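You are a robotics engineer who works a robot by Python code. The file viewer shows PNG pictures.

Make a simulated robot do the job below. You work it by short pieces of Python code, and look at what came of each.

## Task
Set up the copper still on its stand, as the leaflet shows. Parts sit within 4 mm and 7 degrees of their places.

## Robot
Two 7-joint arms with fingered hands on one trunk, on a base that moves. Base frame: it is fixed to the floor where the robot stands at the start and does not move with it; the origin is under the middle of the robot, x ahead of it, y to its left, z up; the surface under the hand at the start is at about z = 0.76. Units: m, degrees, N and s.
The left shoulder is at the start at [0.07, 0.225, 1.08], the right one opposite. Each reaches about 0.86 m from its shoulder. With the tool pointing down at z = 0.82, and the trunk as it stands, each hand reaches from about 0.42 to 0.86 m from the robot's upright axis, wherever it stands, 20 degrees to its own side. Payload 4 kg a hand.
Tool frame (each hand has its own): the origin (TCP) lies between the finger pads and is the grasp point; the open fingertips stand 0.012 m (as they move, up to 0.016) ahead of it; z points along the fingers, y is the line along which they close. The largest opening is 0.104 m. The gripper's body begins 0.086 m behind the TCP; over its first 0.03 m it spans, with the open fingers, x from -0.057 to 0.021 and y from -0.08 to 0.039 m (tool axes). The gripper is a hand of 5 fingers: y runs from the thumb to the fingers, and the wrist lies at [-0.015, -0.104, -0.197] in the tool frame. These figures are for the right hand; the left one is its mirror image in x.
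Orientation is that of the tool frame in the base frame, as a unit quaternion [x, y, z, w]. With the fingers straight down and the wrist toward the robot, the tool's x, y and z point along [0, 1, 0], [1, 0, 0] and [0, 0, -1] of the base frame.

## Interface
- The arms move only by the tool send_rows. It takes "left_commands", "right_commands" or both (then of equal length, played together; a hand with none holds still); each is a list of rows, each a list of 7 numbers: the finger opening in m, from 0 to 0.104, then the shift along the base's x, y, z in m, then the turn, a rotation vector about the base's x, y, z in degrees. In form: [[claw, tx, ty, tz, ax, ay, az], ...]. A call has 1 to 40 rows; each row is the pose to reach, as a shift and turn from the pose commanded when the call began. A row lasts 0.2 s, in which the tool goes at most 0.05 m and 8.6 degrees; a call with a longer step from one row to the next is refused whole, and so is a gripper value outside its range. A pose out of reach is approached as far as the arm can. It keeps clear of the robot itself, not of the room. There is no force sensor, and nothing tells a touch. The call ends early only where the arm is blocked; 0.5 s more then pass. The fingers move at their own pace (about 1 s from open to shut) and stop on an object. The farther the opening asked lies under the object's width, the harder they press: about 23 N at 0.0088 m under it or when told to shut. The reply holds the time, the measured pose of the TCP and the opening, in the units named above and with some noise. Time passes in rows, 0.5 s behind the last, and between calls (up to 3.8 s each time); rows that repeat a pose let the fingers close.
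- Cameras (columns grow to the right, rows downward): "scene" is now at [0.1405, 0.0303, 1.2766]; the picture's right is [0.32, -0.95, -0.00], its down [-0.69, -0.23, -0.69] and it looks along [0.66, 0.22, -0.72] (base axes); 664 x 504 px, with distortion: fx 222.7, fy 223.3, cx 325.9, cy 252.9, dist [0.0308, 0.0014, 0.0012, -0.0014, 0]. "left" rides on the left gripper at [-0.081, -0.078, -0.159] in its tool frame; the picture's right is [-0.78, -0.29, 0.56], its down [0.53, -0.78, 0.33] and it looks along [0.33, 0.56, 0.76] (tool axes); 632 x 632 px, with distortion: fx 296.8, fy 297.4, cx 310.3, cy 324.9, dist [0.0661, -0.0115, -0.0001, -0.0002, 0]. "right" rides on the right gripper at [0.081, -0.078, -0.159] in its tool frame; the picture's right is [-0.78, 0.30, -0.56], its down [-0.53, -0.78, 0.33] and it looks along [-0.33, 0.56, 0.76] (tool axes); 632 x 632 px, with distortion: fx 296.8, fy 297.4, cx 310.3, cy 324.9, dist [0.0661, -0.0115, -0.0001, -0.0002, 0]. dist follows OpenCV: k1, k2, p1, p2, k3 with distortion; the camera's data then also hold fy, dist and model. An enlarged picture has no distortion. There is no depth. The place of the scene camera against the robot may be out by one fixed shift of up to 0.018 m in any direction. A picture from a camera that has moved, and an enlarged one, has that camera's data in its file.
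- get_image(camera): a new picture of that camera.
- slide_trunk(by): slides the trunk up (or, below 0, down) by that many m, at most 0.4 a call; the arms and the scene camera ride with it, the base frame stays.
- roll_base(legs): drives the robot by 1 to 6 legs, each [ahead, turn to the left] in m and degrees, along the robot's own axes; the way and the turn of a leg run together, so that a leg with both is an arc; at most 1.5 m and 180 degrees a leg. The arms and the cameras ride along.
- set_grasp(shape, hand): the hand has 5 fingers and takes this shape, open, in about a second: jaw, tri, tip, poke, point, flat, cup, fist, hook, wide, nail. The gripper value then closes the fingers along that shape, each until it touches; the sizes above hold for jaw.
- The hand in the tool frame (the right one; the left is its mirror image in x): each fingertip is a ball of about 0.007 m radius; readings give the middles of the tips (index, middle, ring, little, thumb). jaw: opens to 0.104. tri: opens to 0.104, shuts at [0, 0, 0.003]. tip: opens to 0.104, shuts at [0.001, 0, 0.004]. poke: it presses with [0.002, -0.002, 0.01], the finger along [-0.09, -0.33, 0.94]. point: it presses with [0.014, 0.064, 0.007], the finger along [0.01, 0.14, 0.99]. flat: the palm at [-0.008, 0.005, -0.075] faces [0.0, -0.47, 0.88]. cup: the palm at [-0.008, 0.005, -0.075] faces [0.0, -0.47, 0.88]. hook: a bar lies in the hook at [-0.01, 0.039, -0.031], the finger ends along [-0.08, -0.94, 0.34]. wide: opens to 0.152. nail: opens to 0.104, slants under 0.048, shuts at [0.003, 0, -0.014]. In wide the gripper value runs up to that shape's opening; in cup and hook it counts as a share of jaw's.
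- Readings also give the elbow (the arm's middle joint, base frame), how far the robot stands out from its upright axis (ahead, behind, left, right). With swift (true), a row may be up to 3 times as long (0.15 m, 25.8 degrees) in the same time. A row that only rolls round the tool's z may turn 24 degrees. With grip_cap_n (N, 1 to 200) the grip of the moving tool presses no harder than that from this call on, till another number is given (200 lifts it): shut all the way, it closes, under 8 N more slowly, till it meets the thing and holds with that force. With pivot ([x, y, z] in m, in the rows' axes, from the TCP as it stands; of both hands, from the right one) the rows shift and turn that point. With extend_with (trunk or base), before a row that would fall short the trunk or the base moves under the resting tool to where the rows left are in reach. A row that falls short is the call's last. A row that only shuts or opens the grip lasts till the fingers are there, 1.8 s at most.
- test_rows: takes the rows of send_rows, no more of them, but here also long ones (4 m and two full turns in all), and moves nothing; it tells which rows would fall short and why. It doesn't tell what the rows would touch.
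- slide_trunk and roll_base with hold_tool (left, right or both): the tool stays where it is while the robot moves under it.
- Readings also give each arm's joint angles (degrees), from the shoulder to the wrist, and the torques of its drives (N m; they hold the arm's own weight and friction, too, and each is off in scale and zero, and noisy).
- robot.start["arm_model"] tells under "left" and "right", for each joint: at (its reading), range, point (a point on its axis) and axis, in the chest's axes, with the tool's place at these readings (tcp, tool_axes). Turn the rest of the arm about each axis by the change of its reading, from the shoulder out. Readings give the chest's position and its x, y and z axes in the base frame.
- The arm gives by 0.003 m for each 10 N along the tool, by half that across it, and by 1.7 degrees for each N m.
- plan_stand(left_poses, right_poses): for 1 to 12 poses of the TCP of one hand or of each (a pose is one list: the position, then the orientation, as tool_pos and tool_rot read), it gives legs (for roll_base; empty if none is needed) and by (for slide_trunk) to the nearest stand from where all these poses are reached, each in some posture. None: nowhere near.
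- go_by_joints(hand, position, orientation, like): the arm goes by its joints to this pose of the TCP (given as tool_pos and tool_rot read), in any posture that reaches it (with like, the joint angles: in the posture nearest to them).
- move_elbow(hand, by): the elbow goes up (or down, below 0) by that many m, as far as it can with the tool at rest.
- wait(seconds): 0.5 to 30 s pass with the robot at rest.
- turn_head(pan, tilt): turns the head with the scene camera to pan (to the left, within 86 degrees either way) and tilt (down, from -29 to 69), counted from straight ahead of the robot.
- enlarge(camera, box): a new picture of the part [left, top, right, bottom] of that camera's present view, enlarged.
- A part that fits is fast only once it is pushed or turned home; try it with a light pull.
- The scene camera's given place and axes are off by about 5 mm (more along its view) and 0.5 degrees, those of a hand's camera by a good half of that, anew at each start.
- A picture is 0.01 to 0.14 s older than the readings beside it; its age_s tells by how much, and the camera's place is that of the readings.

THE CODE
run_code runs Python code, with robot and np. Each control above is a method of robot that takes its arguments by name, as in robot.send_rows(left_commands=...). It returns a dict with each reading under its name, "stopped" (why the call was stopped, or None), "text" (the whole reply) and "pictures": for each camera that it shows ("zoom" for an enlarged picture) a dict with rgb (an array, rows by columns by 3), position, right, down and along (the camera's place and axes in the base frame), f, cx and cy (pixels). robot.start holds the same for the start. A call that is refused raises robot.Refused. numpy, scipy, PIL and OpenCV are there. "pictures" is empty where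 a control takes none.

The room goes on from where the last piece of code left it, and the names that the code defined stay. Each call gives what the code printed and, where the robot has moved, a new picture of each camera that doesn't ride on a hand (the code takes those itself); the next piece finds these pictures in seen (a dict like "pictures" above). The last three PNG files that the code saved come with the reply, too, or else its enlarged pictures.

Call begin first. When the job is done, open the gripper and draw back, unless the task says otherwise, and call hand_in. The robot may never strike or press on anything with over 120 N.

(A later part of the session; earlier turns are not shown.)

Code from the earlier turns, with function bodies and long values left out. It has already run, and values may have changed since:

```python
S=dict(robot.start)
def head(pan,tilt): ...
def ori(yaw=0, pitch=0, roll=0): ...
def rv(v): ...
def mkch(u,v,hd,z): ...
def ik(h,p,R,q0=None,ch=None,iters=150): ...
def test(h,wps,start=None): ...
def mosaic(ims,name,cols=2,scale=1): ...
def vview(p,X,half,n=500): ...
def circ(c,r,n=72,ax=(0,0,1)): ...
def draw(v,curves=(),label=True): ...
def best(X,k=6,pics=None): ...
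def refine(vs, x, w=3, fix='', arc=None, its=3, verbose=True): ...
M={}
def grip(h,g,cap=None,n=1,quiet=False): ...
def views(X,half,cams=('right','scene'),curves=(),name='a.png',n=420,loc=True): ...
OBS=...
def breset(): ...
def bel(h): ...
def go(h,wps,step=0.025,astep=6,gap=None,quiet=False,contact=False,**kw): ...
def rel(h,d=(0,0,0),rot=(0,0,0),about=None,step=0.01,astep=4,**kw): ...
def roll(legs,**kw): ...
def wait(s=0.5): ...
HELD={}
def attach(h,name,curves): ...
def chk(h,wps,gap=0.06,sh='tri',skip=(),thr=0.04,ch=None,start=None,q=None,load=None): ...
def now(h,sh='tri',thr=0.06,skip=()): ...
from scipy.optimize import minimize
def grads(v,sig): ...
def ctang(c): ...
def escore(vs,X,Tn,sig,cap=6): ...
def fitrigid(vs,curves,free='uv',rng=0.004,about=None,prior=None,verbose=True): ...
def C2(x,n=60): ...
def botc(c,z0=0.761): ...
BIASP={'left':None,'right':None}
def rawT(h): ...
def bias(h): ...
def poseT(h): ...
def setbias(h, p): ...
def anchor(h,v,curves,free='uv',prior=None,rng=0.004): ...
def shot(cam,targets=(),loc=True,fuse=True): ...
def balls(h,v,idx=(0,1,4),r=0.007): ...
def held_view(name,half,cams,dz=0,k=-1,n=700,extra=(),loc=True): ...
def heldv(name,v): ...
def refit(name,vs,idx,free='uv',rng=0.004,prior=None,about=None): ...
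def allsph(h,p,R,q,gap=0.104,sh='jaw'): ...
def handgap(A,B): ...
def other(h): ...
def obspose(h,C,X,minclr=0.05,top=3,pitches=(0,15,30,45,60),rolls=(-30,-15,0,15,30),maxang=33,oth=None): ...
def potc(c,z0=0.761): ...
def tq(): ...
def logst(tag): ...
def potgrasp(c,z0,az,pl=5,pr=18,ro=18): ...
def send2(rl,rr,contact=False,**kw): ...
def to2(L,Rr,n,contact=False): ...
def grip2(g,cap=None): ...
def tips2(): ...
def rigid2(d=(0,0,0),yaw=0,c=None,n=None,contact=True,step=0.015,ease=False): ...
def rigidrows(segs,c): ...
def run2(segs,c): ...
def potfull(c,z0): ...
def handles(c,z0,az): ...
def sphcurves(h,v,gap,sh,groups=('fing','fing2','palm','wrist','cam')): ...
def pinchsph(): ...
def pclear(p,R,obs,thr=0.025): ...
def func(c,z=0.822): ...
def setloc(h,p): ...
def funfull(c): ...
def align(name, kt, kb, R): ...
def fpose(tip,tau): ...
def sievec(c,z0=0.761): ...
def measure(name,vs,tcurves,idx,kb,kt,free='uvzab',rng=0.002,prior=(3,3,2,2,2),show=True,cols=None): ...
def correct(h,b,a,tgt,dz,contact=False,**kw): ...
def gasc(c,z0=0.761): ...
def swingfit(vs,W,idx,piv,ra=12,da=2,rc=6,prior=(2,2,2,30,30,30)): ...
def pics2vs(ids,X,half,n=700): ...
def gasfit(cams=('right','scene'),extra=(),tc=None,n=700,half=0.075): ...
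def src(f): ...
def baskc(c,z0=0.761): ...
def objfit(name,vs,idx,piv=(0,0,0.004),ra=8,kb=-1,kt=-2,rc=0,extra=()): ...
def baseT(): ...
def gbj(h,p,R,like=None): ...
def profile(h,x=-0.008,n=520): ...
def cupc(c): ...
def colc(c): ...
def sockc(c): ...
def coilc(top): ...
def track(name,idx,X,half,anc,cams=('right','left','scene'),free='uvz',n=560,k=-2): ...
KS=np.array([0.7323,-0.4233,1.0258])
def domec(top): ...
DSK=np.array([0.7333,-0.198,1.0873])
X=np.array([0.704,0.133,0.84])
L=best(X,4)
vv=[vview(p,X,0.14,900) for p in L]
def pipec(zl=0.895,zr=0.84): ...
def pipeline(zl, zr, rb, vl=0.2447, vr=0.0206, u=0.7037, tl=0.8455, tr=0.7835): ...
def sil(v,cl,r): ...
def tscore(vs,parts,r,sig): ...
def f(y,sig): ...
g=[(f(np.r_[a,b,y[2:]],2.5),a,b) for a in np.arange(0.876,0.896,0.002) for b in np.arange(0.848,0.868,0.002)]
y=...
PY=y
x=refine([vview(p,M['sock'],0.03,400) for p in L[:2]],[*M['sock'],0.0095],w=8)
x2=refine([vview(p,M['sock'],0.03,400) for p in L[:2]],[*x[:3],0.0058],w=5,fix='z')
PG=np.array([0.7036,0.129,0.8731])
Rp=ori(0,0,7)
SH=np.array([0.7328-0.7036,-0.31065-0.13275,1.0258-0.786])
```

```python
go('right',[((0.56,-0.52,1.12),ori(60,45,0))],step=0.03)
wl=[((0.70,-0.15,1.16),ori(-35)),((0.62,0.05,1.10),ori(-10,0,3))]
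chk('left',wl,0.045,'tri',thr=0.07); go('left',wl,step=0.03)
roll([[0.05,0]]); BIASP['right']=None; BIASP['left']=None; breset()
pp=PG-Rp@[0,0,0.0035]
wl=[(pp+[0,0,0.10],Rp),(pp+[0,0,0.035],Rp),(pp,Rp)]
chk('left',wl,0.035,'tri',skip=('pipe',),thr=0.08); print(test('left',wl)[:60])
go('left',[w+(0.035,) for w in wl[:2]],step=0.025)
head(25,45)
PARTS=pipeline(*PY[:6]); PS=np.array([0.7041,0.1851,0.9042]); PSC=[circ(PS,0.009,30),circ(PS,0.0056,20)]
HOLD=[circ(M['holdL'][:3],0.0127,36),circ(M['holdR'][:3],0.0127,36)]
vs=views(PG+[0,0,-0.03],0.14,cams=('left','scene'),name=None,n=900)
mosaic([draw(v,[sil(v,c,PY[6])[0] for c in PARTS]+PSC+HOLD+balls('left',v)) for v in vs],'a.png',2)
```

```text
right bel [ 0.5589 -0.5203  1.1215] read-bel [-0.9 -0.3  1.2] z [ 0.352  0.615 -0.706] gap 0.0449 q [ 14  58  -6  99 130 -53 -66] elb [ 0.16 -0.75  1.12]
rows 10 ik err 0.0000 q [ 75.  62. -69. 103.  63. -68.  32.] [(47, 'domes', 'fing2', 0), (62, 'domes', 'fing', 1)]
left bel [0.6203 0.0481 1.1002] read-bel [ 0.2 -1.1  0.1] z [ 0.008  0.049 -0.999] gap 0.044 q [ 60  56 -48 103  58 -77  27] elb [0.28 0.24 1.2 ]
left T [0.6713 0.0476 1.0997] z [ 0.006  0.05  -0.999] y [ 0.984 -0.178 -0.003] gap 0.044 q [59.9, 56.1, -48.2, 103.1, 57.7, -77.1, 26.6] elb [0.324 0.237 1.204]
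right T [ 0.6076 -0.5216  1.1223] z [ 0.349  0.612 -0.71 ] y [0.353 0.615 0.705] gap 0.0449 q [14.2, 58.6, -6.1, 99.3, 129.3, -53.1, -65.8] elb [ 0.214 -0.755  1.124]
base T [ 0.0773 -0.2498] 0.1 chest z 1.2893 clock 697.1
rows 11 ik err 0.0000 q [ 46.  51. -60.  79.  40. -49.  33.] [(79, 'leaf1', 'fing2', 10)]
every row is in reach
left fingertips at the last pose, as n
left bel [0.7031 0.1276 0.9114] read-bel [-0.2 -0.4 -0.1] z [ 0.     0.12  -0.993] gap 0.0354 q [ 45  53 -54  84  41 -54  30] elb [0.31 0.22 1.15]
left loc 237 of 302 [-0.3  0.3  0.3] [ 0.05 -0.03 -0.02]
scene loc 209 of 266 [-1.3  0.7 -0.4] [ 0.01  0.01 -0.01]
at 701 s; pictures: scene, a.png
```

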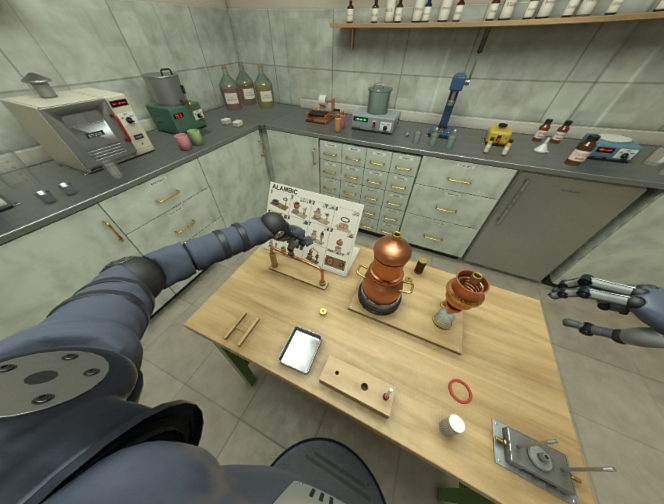

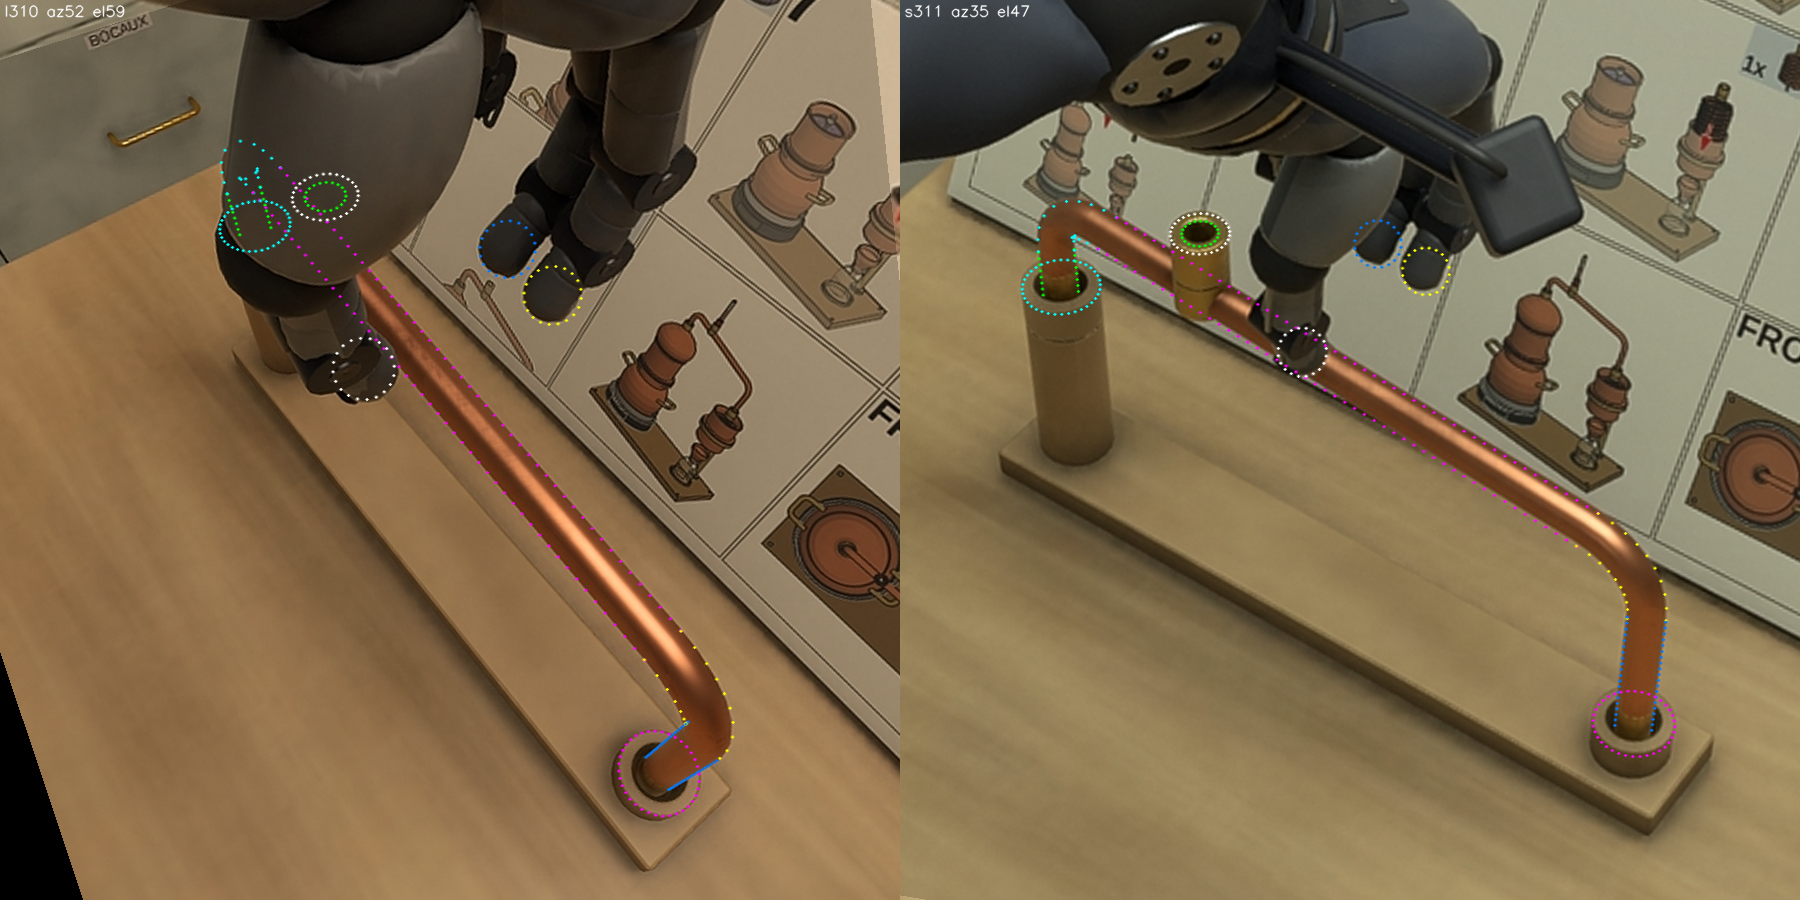

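```python
def pscore(vs,W,sig):
    # W: 5 centre-line parts, then circles
    s=0
    for v in vs:
        XT=[sil(v,c,PY[6]) for c in W[:5]]+[(c,ctang(c)) for c in W[5:7]]
        s+=escore([v],np.vstack([x for x,t in XT]),np.vstack([t for x,t in XT]),sig)
    return s/len(vs)
def pfit(vs,W,free='uvzabc',about=None,prior=None,sigs=(3,1.8,1.1),verbose=True):
    c0=W[2].mean(0) if about is None else np.array(about); idx=['uvzabc'.index(k) for k in free]; sc=np.array([1e-3]*3+[np.radians(1)]*3)
    def full(y): x=np.zeros(6); x[idx]=y; return x*sc
    def F(y): x=full(y); Q=rv(x[3:]); return [(w-c0)@Q.T+c0+x[:3] for w in W]
    f=lambda y,sig:-pscore(vs,F(y),sig)+(0 if prior is None else 0.004*((y/np.array(prior))**2).sum())
    y=np.zeros(len(idx))
    for sig in sigs: y=minimize(f,y,args=(sig,),method='Nelder-Mead',options=dict(initial_simplex=np.vstack([y,y+0.4*np.eye(len(y))]),xatol=0.02,fatol=1e-5,maxfev=500)).x
    if verbose: print('pfit',free,y.round(2),'score %.3f (was %.3f)'%(-f(y,1.1),-f(0*y,1.1)))
    return full(y),F(y)
def pdraw(v,W,extra=()): return draw(v,[np.vstack([sil(v,c,PY[6])[0] for c in W[:5]])]+list(W[5:])+list(extra))
PW0=PARTS+PSC
go('left',[(pp+[0,0,0.012],Rp)],step=0.012); go('left',[(pp,Rp)],step=0.006)
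vs=views(PG+[0,-0.01,-0.02],0.13,cams=('left','scene'),name=None,n=900)
x,_=pfit(vs[:1],PW0,'uvz',prior=[2,2,2]); print(vs[0]['pic']['tool'][0]-x[:3]-pp)
x2,_=pfit(vs[1:],PW0,'uvz',prior=[2,2,2])
mosaic([pdraw(v,PW0,HOLD+balls('left',v)) for v in vs],'a.png',2)
```

```text
left bel [0.7036 0.1288 0.8883] read-bel [ 0.1  1.  -1.2] z [-0.     0.124 -0.992] gap 0.0354 q [ 44  51 -55  81  39 -52  30] elb [0.31 0.22 1.14]
left bel [0.7036 0.1286 0.8765] read-bel [-0.2  0.2 -0.4] z [-0.     0.124 -0.992] gap 0.0354 q [ 43  50 -55  79  38 -50  30] elb [0.31 0.22 1.13]
left loc 205 of 264 [-0.6  0.2  0.5] [ 0.05 -0.02 -0.09]
scene loc 216 of 256 [-1.5  0.4 -0.2] [ 0.   -0.01  0.  ]
pfit uvz [-0.12  0.04  0.48] score 0.449 (was 0.439)
[-0.0004  0.     -0.    ]
pfit uvz [ 0.79  0.88 -0.21] score 0.530 (was 0.493)
at 703 s; pictures: scene, a.png
```

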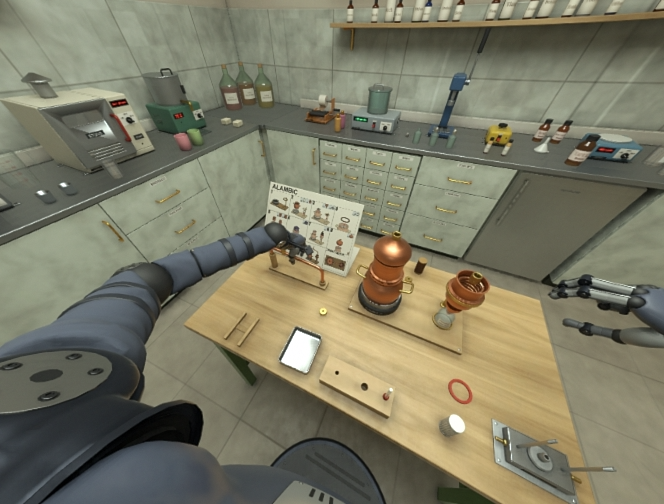

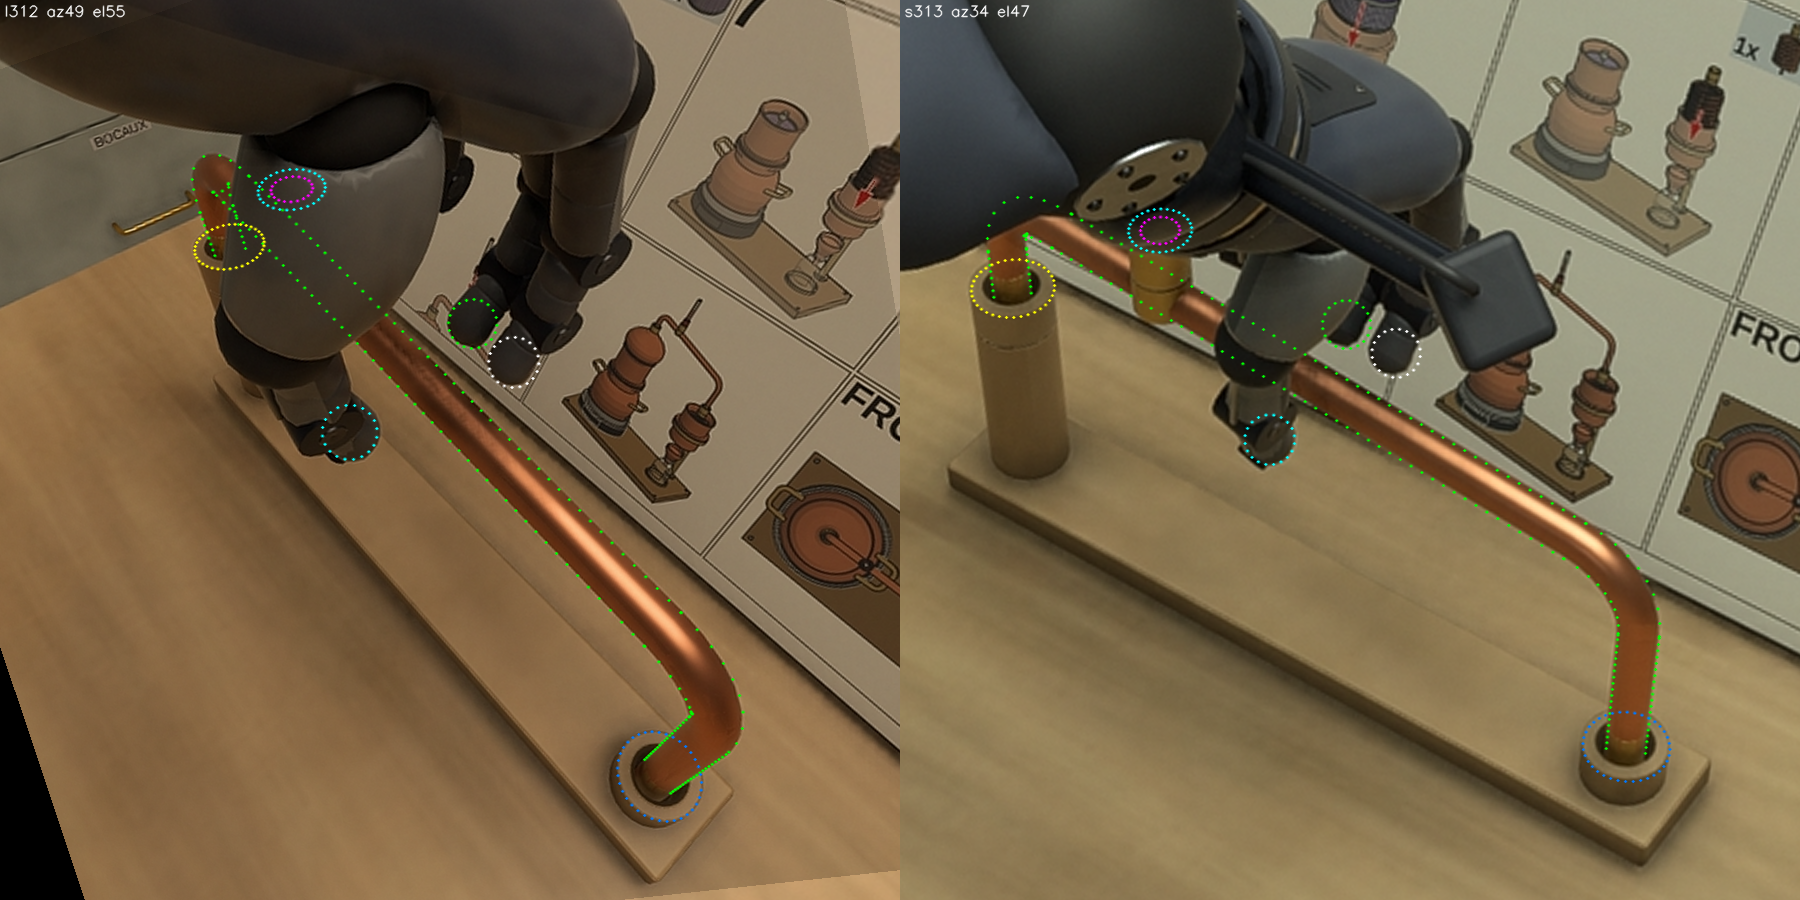

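```python
rel('left',(0.0003,0,-0.0006),step=0.002,contact=True,quiet=True)
grip('left',0.018,cap=12); grip('left',0.0,cap=12)
attach('left','pipe',PW0)
rel('left',(0,0,0.008),step=0.003,contact=True)
def pmeas(vs,anc=None,prior=(2,2,2,4,4,4),extra=(),free='uvzabc'):
    h='left'; own=[v for v in vs if v['cam']==h]; p,R=own[0]['pic']['tool'] if own else bel(h)
    W=[c@R.T+p for c in HELD['pipe'][1]]; x,W=pfit(vs,W,free,about=p+R@[0,0,0.0035],prior=list(prior)[:len(free)]); HELD['pipe']=(h,[(c-p)@R for c in W])
    A,D=W[0][0],W[4][-1]; ax=W[4][0]-W[4][-1]; ax/=np.linalg.norm(ax)
    print(S['clock'],'left end',A,'right end',D,'tilt',np.degrees(ax[:2]).round(2),'yaw %.2f'%np.degrees(np.arctan2(-(A-D)[0],(A-D)[1])),'gap',S['left_finger_gap']); return W
vs=views(PG+[0,-0.01,-0.012],0.13,cams=('left','scene'),name=None,n=900)
W=pmeas(vs); mosaic([pdraw(v,W,HOLD) for v in vs],'a.png',2)
```

```text
gap 0.0178 [[-0.009, 0.0144, 0.0037], [0.0097, 0.014, 0.0034], [0.0249, -0.0075, -0.0555], [0.036, -0.0083, -0.0621], [-0.0003, -0.0146, 0.0016]]
gap 0.0075 [[-0.0081, 0.0104, 0.0041], [0.0089, 0.0102, 0.0043], [0.0249, -0.0064, -0.0599], [0.0355, -0.0076, -0.0661], [-0.0006, -0.0118, 0.0039]]
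left bel [0.7036 0.1286 0.8841] read-bel [1.5 0.2 0. ] z [-0.001  0.126 -0.992] gap 0.0074 q [ 43  51 -55  80  39 -51  30] elb [0.31 0.22 1.14]
left loc 207 of 270 [0.4 0.4 0.5] [0.03 0.01 0.05]
scene loc 219 of 257 [-1.4  0.7  0. ] [-0.  0. -0.]
pfit uvzabc [-0.16 -0.09  0.06  0.19  0.81  0.26] score 0.488 (was 0.456)
707.1 left end [0.7034 0.2454 0.8545] right end [0.7036 0.0213 0.7919] tilt [ 0.66 -0.16] yaw 0.06 gap 0.0074
at 707 s; pictures: scene, a.png
```

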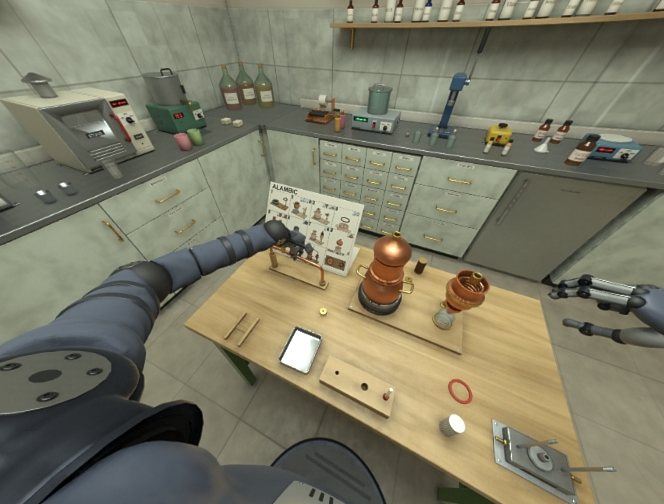

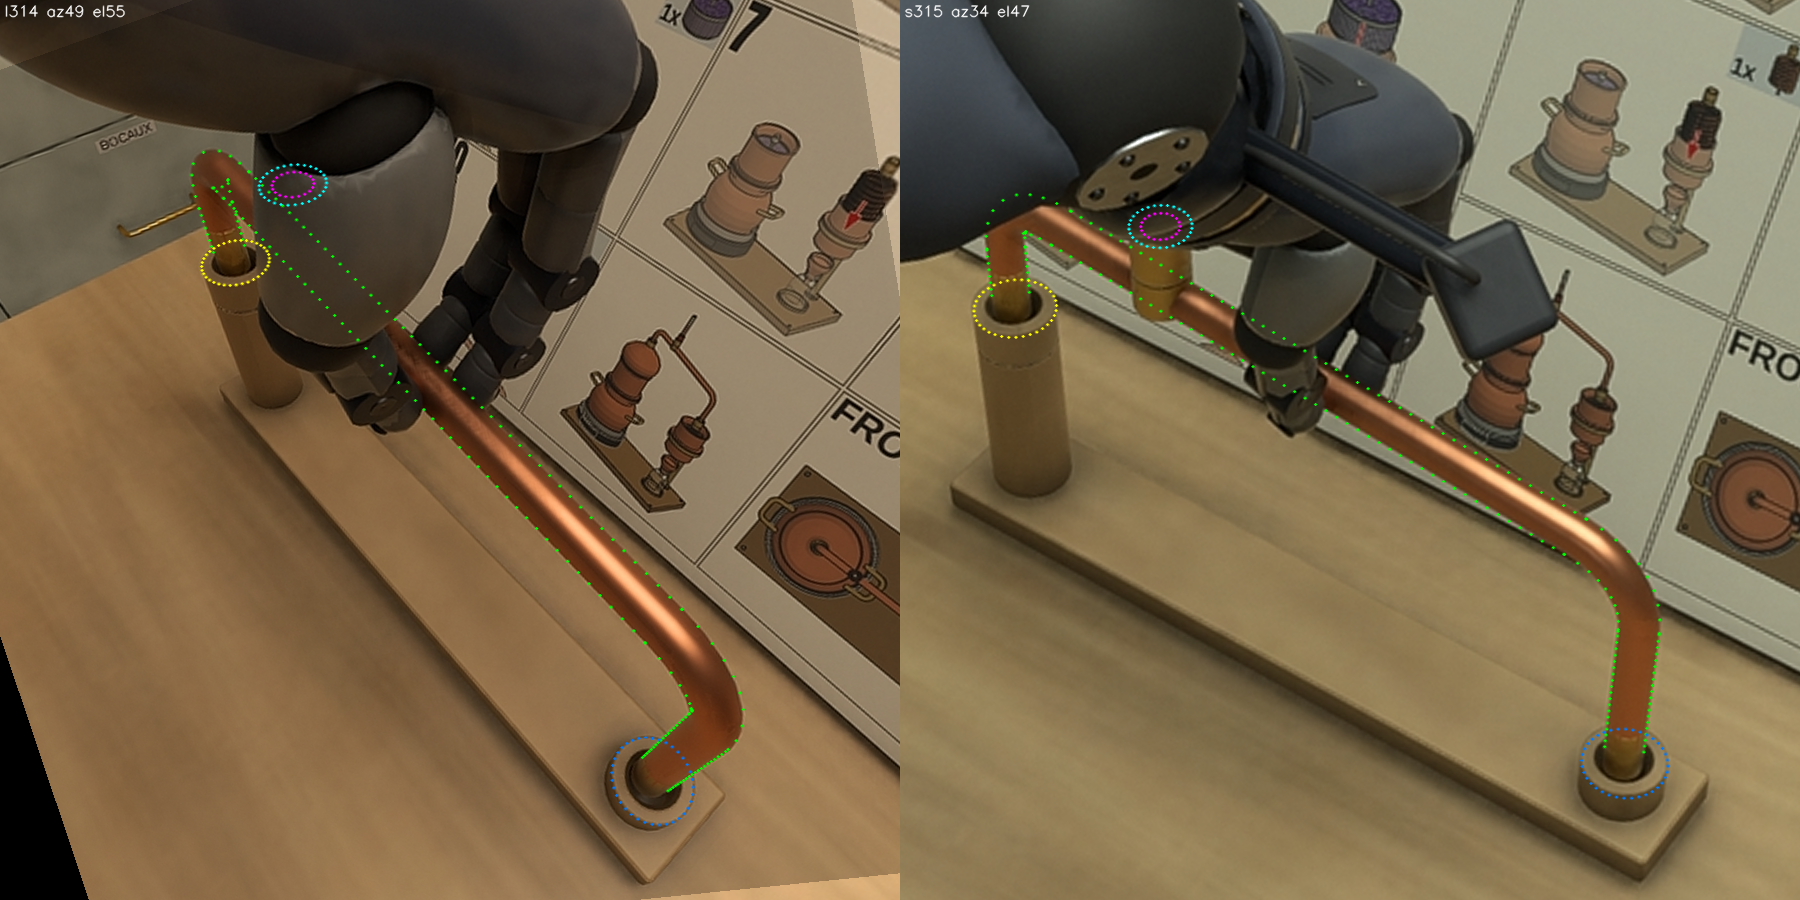

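```python
rel('left',(0,0,0.032),step=0.005); wait(2)
vs=views(PG+[0,-0.01,0.015],0.13,cams=('left','scene'),name=None,n=900)
W=pmeas(vs)
ends=[W[0][0],W[4][-1]]; ims=[]
for e_ in ends:
    ps=shot('scene',[(e_,0.03)]); v=vview(ps,e_,0.03,450)
    ims.append(draw(v,[circ(e_-[0,0,d],0.0055,16) for d in (0,0.010,0.015)]))
mosaic(ims,'b.png',2); mosaic([pdraw(v,W,HOLD) for v in vs],'a.png',2)
OBS.pop('pipe'); OBS['holders']=(0.68,0.73,0.0,0.27,0.76,0.85)
p,R=bel('left'); pt=pp+SH
wl=[(p+[-0.01,0,0.10],R),((0.66,0.02,1.20),R),((0.66,-0.2,1.20),R),(pt+[0,0,0.065],R),(pt+[0,0,0.03],R)]
chk('left',wl,0.01,'tri',load='pipe',thr=0.06); print(test('left',wl)[:60])
B=np.vstack([allsph('left',x,R,ik('left',x,R,q0=[90,0,-85,60,55,-80,60])[0]) for x in (pt,pt+[0,0,0.06])]+[np.c_[np.vstack(PW0)[::6]+SH+[0,0,0.03],np.full(len(np.vstack(PW0)[::6]),0.03)]])
for C in [(0.60,-0.70,1.16),(0.64,-0.72,1.18),(0.58,-0.66,1.13),(0.56,-0.62,1.15)]:
    print(C); o=obspose('right',C,(0.733,-0.33,1.06),oth=B,top=3,pitches=(15,30,45,60),minclr=0.06)
```

```text
left bel [0.7041 0.129  0.916 ] read-bel [ 0.2  0.6 -1.9] z [ 0.001  0.125 -0.992] gap 0.0074 q [ 45  52 -54  83  41 -55  29] elb [0.31 0.23 1.14]
left loc 261 of 315 [ 0.6  0.8 -0. ] [ 0.05 -0.04  0.05]
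scene loc 216 of 259 [-1.3  0.6 -0.1] [ 0.01 -0.    0.01]
pfit uvzabc [-0.23  0.02  0.37  0.36 -0.69  0.18] score 0.527 (was 0.486)
710.8 left end [0.7036 0.2463 0.887 ] right end [0.7054 0.0227 0.8229] tilt [ 0.03 -0.55] yaw 0.44 gap 0.0074
scene loc 211 of 249 [-1.3  0.6 -0. ] [-0. -0. -0.]
scene loc 217 of 254 [-1.3  0.6 -0.3] [ 0.01 -0.    0.01]
rows 27 ik err 0.0000 q [ 98.  -2. -92.  63.  62. -81.  64.] [(-2, 'holders', 'LOAD', 0), (27, 'coils', 'LOAD', 26), (29, 'domes', 'LOAD', 26), (50, 'dome', 'LOAD', 15), (53, 'cup', 'LOAD', 26)]
every row is in reach
left fingertips at the last pose, as n
(0.6, -0.7, 1.16)
(60, 45, 0) [ 0.754 -0.594  1.099] [ 52.  37.  -9.  43. 110. -82. -81.] hand gap 0.101
(75, 45, -15) [ 0.754 -0.586  1.118] [ 53.  36.  -9.  44. 111. -84. -90.] hand gap 0.093
(45, 45, 15) [ 0.752 -0.598  1.088] [ 50.  36.  -7.  43. 110. -79. -72.] hand gap 0.111
(0.64, -0.72, 1.18)
(90, 30, -30) [ 0.791 -0.604  1.131] [  74.   33.  -21.   20.  102.  -91. -113.] hand gap 0.108
(105, 30, -30) [ 0.755 -0.569  1.131] [  79.   29.  -26.   11.  103. -104. -122.] hand gap 0.069
(90, 15, -15) [ 0.76  -0.611  1.068] [  81.   29.  -37.    7.   94.  -96. -116.] hand gap 0.095
(0.58, -0.66, 1.13)
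(45, 45, 15) [ 0.732 -0.558  1.058] [ 39.  35.  -5.  57. 111. -73. -69.] hand gap 0.065
(60, 30, 0) [ 0.723 -0.573  1.027] [ 43.  41. -19.  58. 106. -73. -74.] hand gap 0.064
(60, 60, 0) [ 0.739 -0.545  1.115] [ 41.  29.   5.  56. 114. -79. -80.] hand gap 0.069
(0.56, -0.62, 1.15)
at 711 s; pictures: scene, b.png, a.png
```

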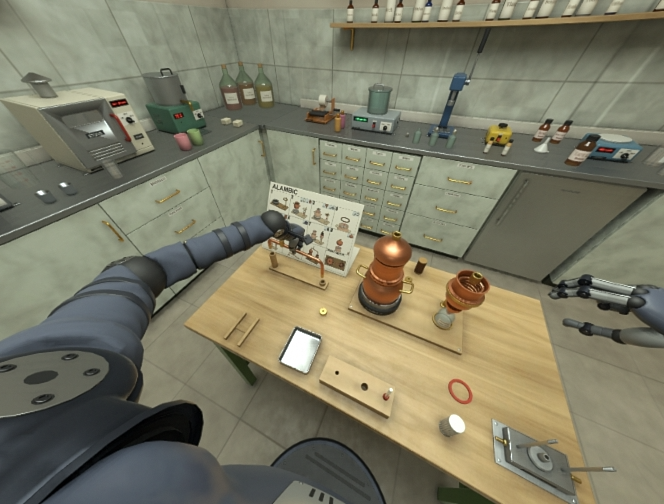

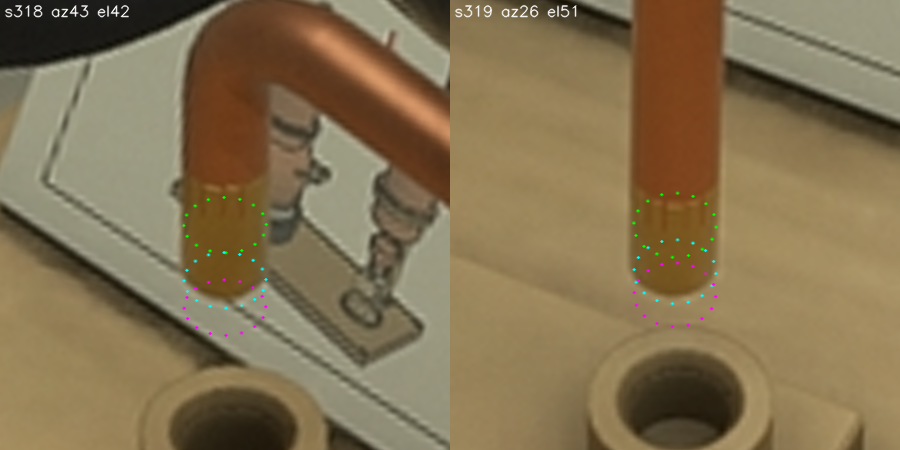

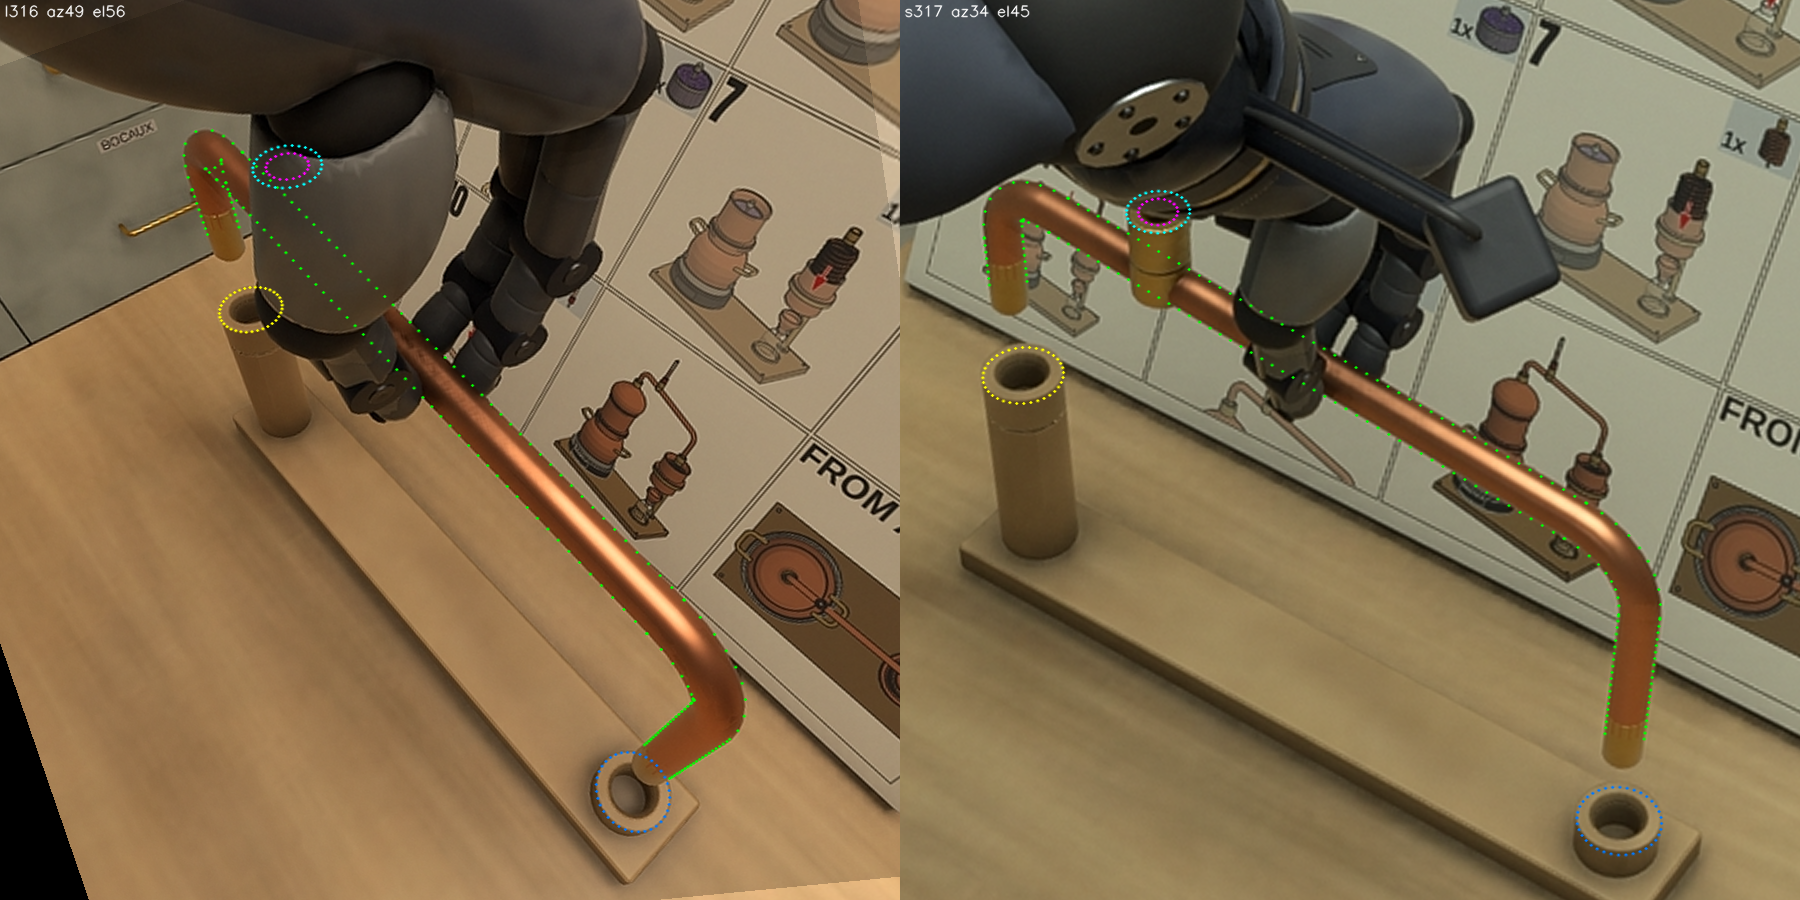

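```python
cs=HELD['pipe'][1]; dn=(cs[4][-1]-cs[4][0]); dn/=np.linalg.norm(dn)
cs[0]=np.linspace(cs[0][0]+dn*0.008,cs[0][-1],12); cs[4]=np.linspace(cs[4][0],cs[4][-1]+dn*0.008,24)   # model ends now 2 mm above the tips
OR=((0.745,-0.60,1.11),ori(60,45,0)); wr=[((0.66,-0.60,1.13),ori(60,45,0)),OR]; chk('right',wr,0.045,'tri',thr=0.08); print(test('right',wr)[:60]); go('right',wr,step=0.03)
head(-5,38)
go('left',wl[:4],step=0.018) and go('left',wl[4:],step=0.008)
SK=[circ(DSK,0.0116,36),circ(KS,0.0116,36)]
def pviews(cams=('left','right','scene'),n=900,half=0.14,loc=True):
    ps=[shot(c,[((0.733,-0.31,1.08),0.14),(DSK+[0,0,0.01],0.035),(KS+[0,0,0.01],0.035)],loc) for c in cams]; out=[]
    for X,hf,nn in [((0.733,-0.31,1.08),half,n),(DSK+[0,0,0.008],0.03,420),(KS+[0,0,0.008],0.03,420)]:
        vs=[vview(p,X,hf,nn) for p in ps]
        for v,p in zip(vs,ps): v['pic']=p
        out.append(vs)
    return out
vs,vd,vk=pviews()
W=pmeas(vs)
mosaic([pdraw(v,W,SK) for v in vs],'a.png',3); mosaic([pdraw(v,W,SK) for v in vd+vk],'b.png',3)
```

```text
rows 7 ik err 0.0000 q [ 51.  35.  -1.  46. 104. -85. -78.] []
every row is in reach
right fingertips at the last pose, as 
right bel [ 0.7449 -0.5999  1.1103] read-bel [-0.   0.1  0.1] z [ 0.352  0.611 -0.71 ] gap 0.0449 q [ 52  42 -20  47 121 -78 -80] elb [ 0.36 -0.69  1.15]
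left bel [ 0.7331 -0.3148  1.1811] read-bel [ 0.2  0.  -0.2] z [ 0.     0.126 -0.992] gap 0.0063 q [ 91  -3 -75  62  48 -91  57] elb [ 0.48 -0.06  1.31]
left bel [ 0.7331 -0.3152  1.1461] read-bel [ 0.5 -0.5 -0.3] z [ 0.001  0.125 -0.992] gap 0.0063 q [ 90  -2 -81  64  50 -87  61] elb [ 0.48 -0.06  1.3 ]
left loc 99 of 129 [0.1 1.1 0.5] [ 0.    0.   -0.01]
right loc 19 of 31 [-0.2 -0.2 -0.2] [ 0.02 -0.04 -0.02]
scene loc 135 of 178 [-0.4  0.6 -0.1] [-0.01  0.    0.02]
pfit uvzabc [ 0.09  0.14 -1.2  -0.21  0.79 -0.18] score 0.488 (was 0.318)
724.9 left end [ 0.7317 -0.1975  1.1079] right end [ 0.7319 -0.4213  1.0445] tilt [ 0.89 -0.38] yaw 0.05 gap 0.0063
at 725 s; pictures: scene, b.png
```

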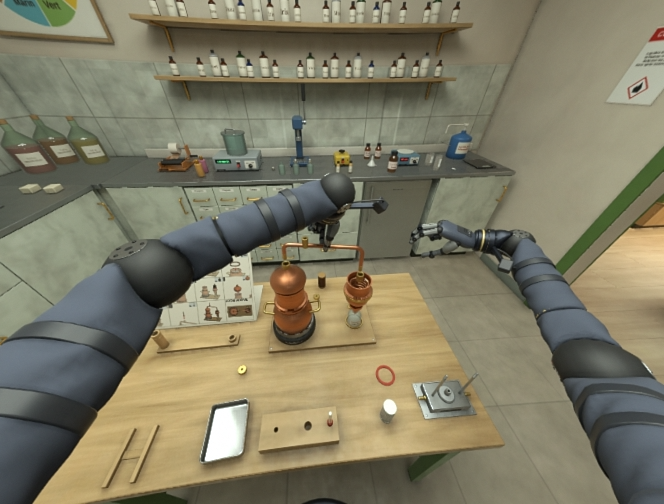

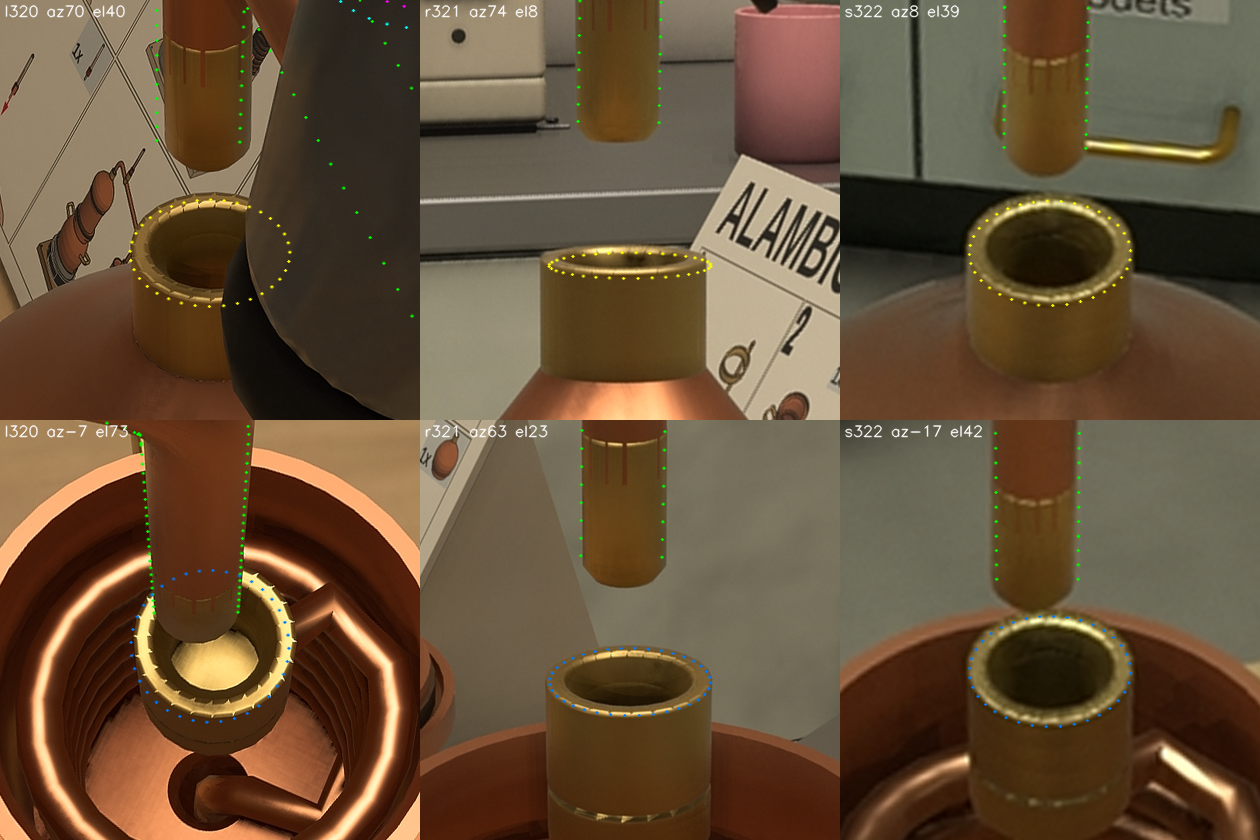

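```python
rel('left',(0.0003,-0.00075,-0.013),rot=(-0.45,0,-0.24),step=0.004,contact=True)
vs,vd,vk=pviews(); W=pmeas(vs)
mosaic([draw(v) for v in vd+vk],'b.png',3)
```

```text
left bel [ 0.7335 -0.3153  1.1333] read-bel [ 0.3 -0.5 -1.1] z [ 0.001  0.118 -0.993] gap 0.0063 q [ 89  -1 -82  64  50 -85  62] elb [ 0.48 -0.05  1.3 ]
left loc 115 of 144 [ 0.2 -0.1  0.1] [-0.08 -0.07 -0.07]
right loc 20 of 33 [-0.4  0.1 -0.3] [ 0.04 -0.02 -0.02]
scene loc 148 of 185 [-0.4  0.4 -0.2] [-0.   -0.01  0.01]
pfit uvzabc [ 0.21 -0.18 -0.01  0.09  0.45  0.08] score 0.475 (was 0.462)
726.1 left end [ 0.7319 -0.1992  1.0941] right end [ 0.7317 -0.4235  1.0323] tilt [1.36 0.05] yaw -0.05 gap 0.0063
at 726 s; pictures: scene, b.png
```

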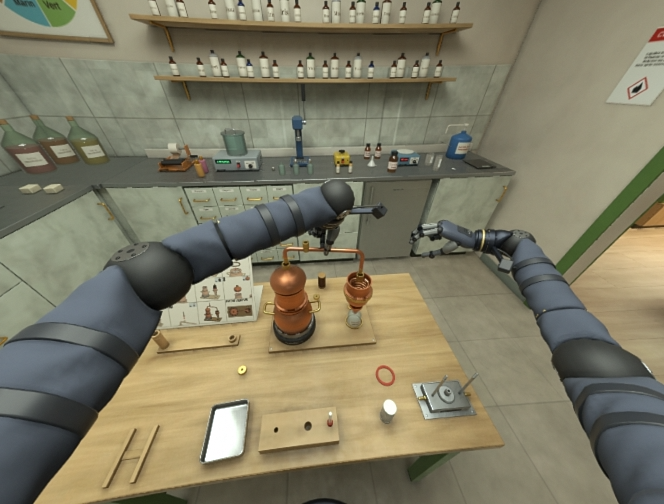

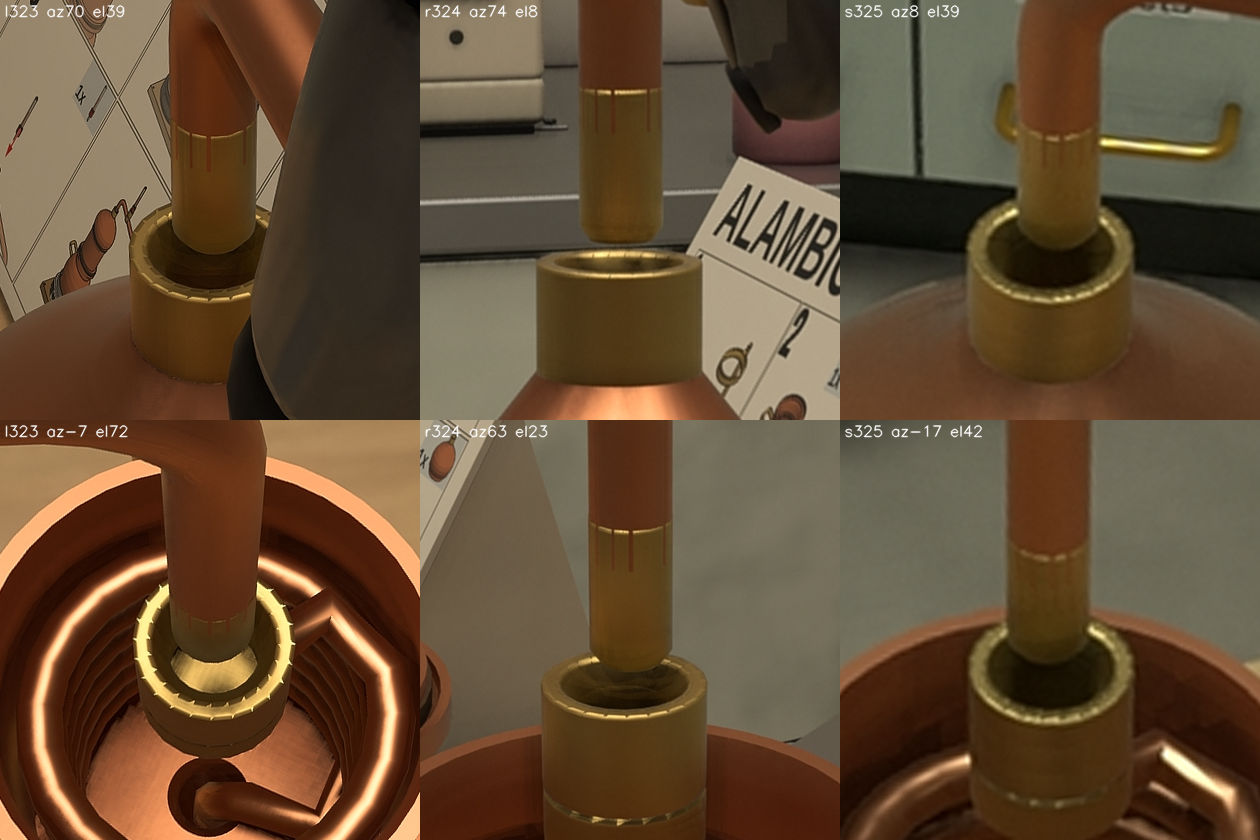

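```python
rel('left',(-0.0005,0.0005,-0.002),step=0.002,contact=True,quiet=True); rel('left',(0,0,-0.011),step=0.003,contact=True); print(S['left_joint torques'])
vs,vd,vk=pviews(); W=pmeas(vs)
mosaic([draw(v) for v in vd+vk],'b.png',3)
```

```text
left bel [ 0.733  -0.3149  1.1204] read-bel [-2.4  1.2  1.3] z [-0.     0.118 -0.993] gap 0.0072 q [ 88  -1 -83  64  49 -85  63] elb [ 0.48 -0.05  1.29]
[18.16, -0.54, 6.28, 0.95, -0.28, 0.52, 0.09]
left loc 105 of 140 [-0.2  0.9  1.3] [-0.01  0.08  0.11]
right loc 14 of 22 [-0.2  0.   0.5] [ 0.06 -0.06 -0.06]
scene loc 136 of 177 [ 0.   0.4 -0.5] [-0.   -0.    0.02]
pfit uvzabc [-0.37  0.52  0.82 -4.01 -1.69 -1.92] score 0.413 (was 0.211)
728.1 left end [ 0.7351 -0.2004  1.0751] right end [ 0.7295 -0.4284  1.029 ] tilt [-0.32  4.04] yaw -1.41 gap 0.0072
at 728 s; pictures: scene, b.png
```

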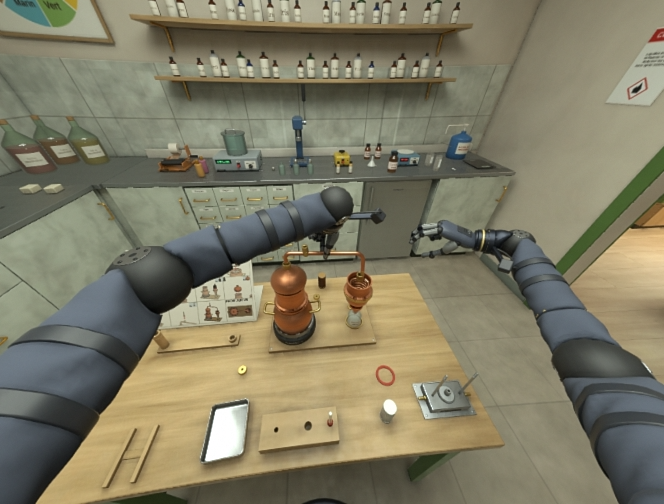

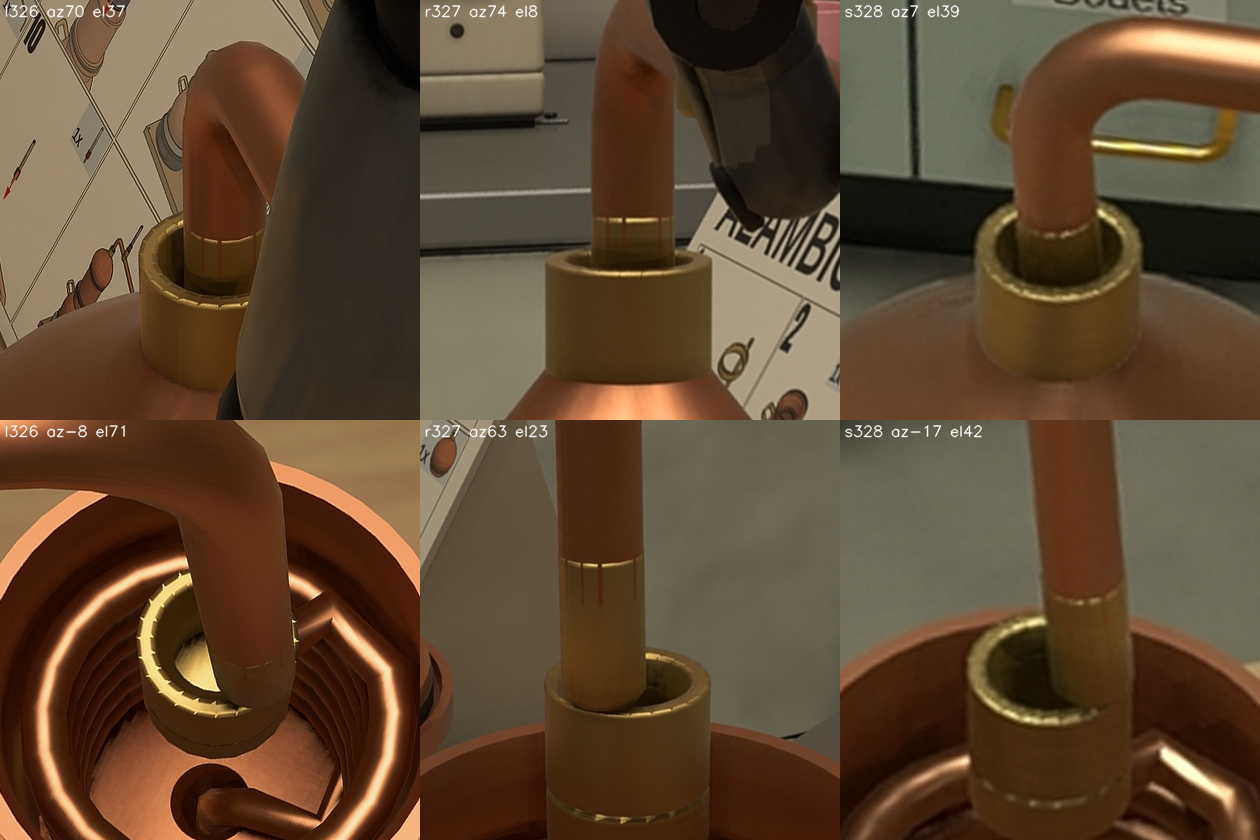

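```python
rel('left',(0,0.001,0.005),step=0.002,contact=True); print(S['left_joint torques'],S['left_fingertips'])
vs,vd,vk=pviews(); W=pmeas(vs,prior=(2,2,2,8,8,8))
mosaic([draw(v) for v in vd+vk],'b.png',3); mosaic([pdraw(v,W) for v in vs[1:]],'a.png',2)
```

```text
left bel [ 0.7325 -0.3137  1.1259] read-bel [ 1.  -0.6 -1. ] z [ 0.001  0.118 -0.993] gap 0.0069 q [ 88  -1 -83  64  49 -85  62] elb [ 0.48 -0.05  1.29]
[20.78, 0.87, 6.8, 0.46, -0.83, 0.16, 0.0] [[-0.0087, 0.0092, 0.0047], [0.0086, 0.0104, 0.0046], [0.0245, -0.0034, -0.066], [0.0367, -0.0049, -0.0717], [0.0003, -0.0122, 0.0029]]
left loc 112 of 138 [ 0.1 -0.3 -0.9] [-0.03  0.02 -0.02]
right loc 16 of 24 [ 0.3 -0.2  0.1] [ 0.06 -0.04 -0.03]
scene loc 141 of 176 [-0.2  0.5 -0.2] [-0.01 -0.    0.02]
pfit uvzabc [-0.21 -0.32  0.29  0.8   0.93  0.18] score 0.503 (was 0.395)
728.9 left end [ 0.7342 -0.1999  1.0801] right end [ 0.728  -0.4272  1.0309] tilt [0.7  3.23] yaw -1.54 gap 0.0069
at 729 s; pictures: scene, b.png, a.png
```

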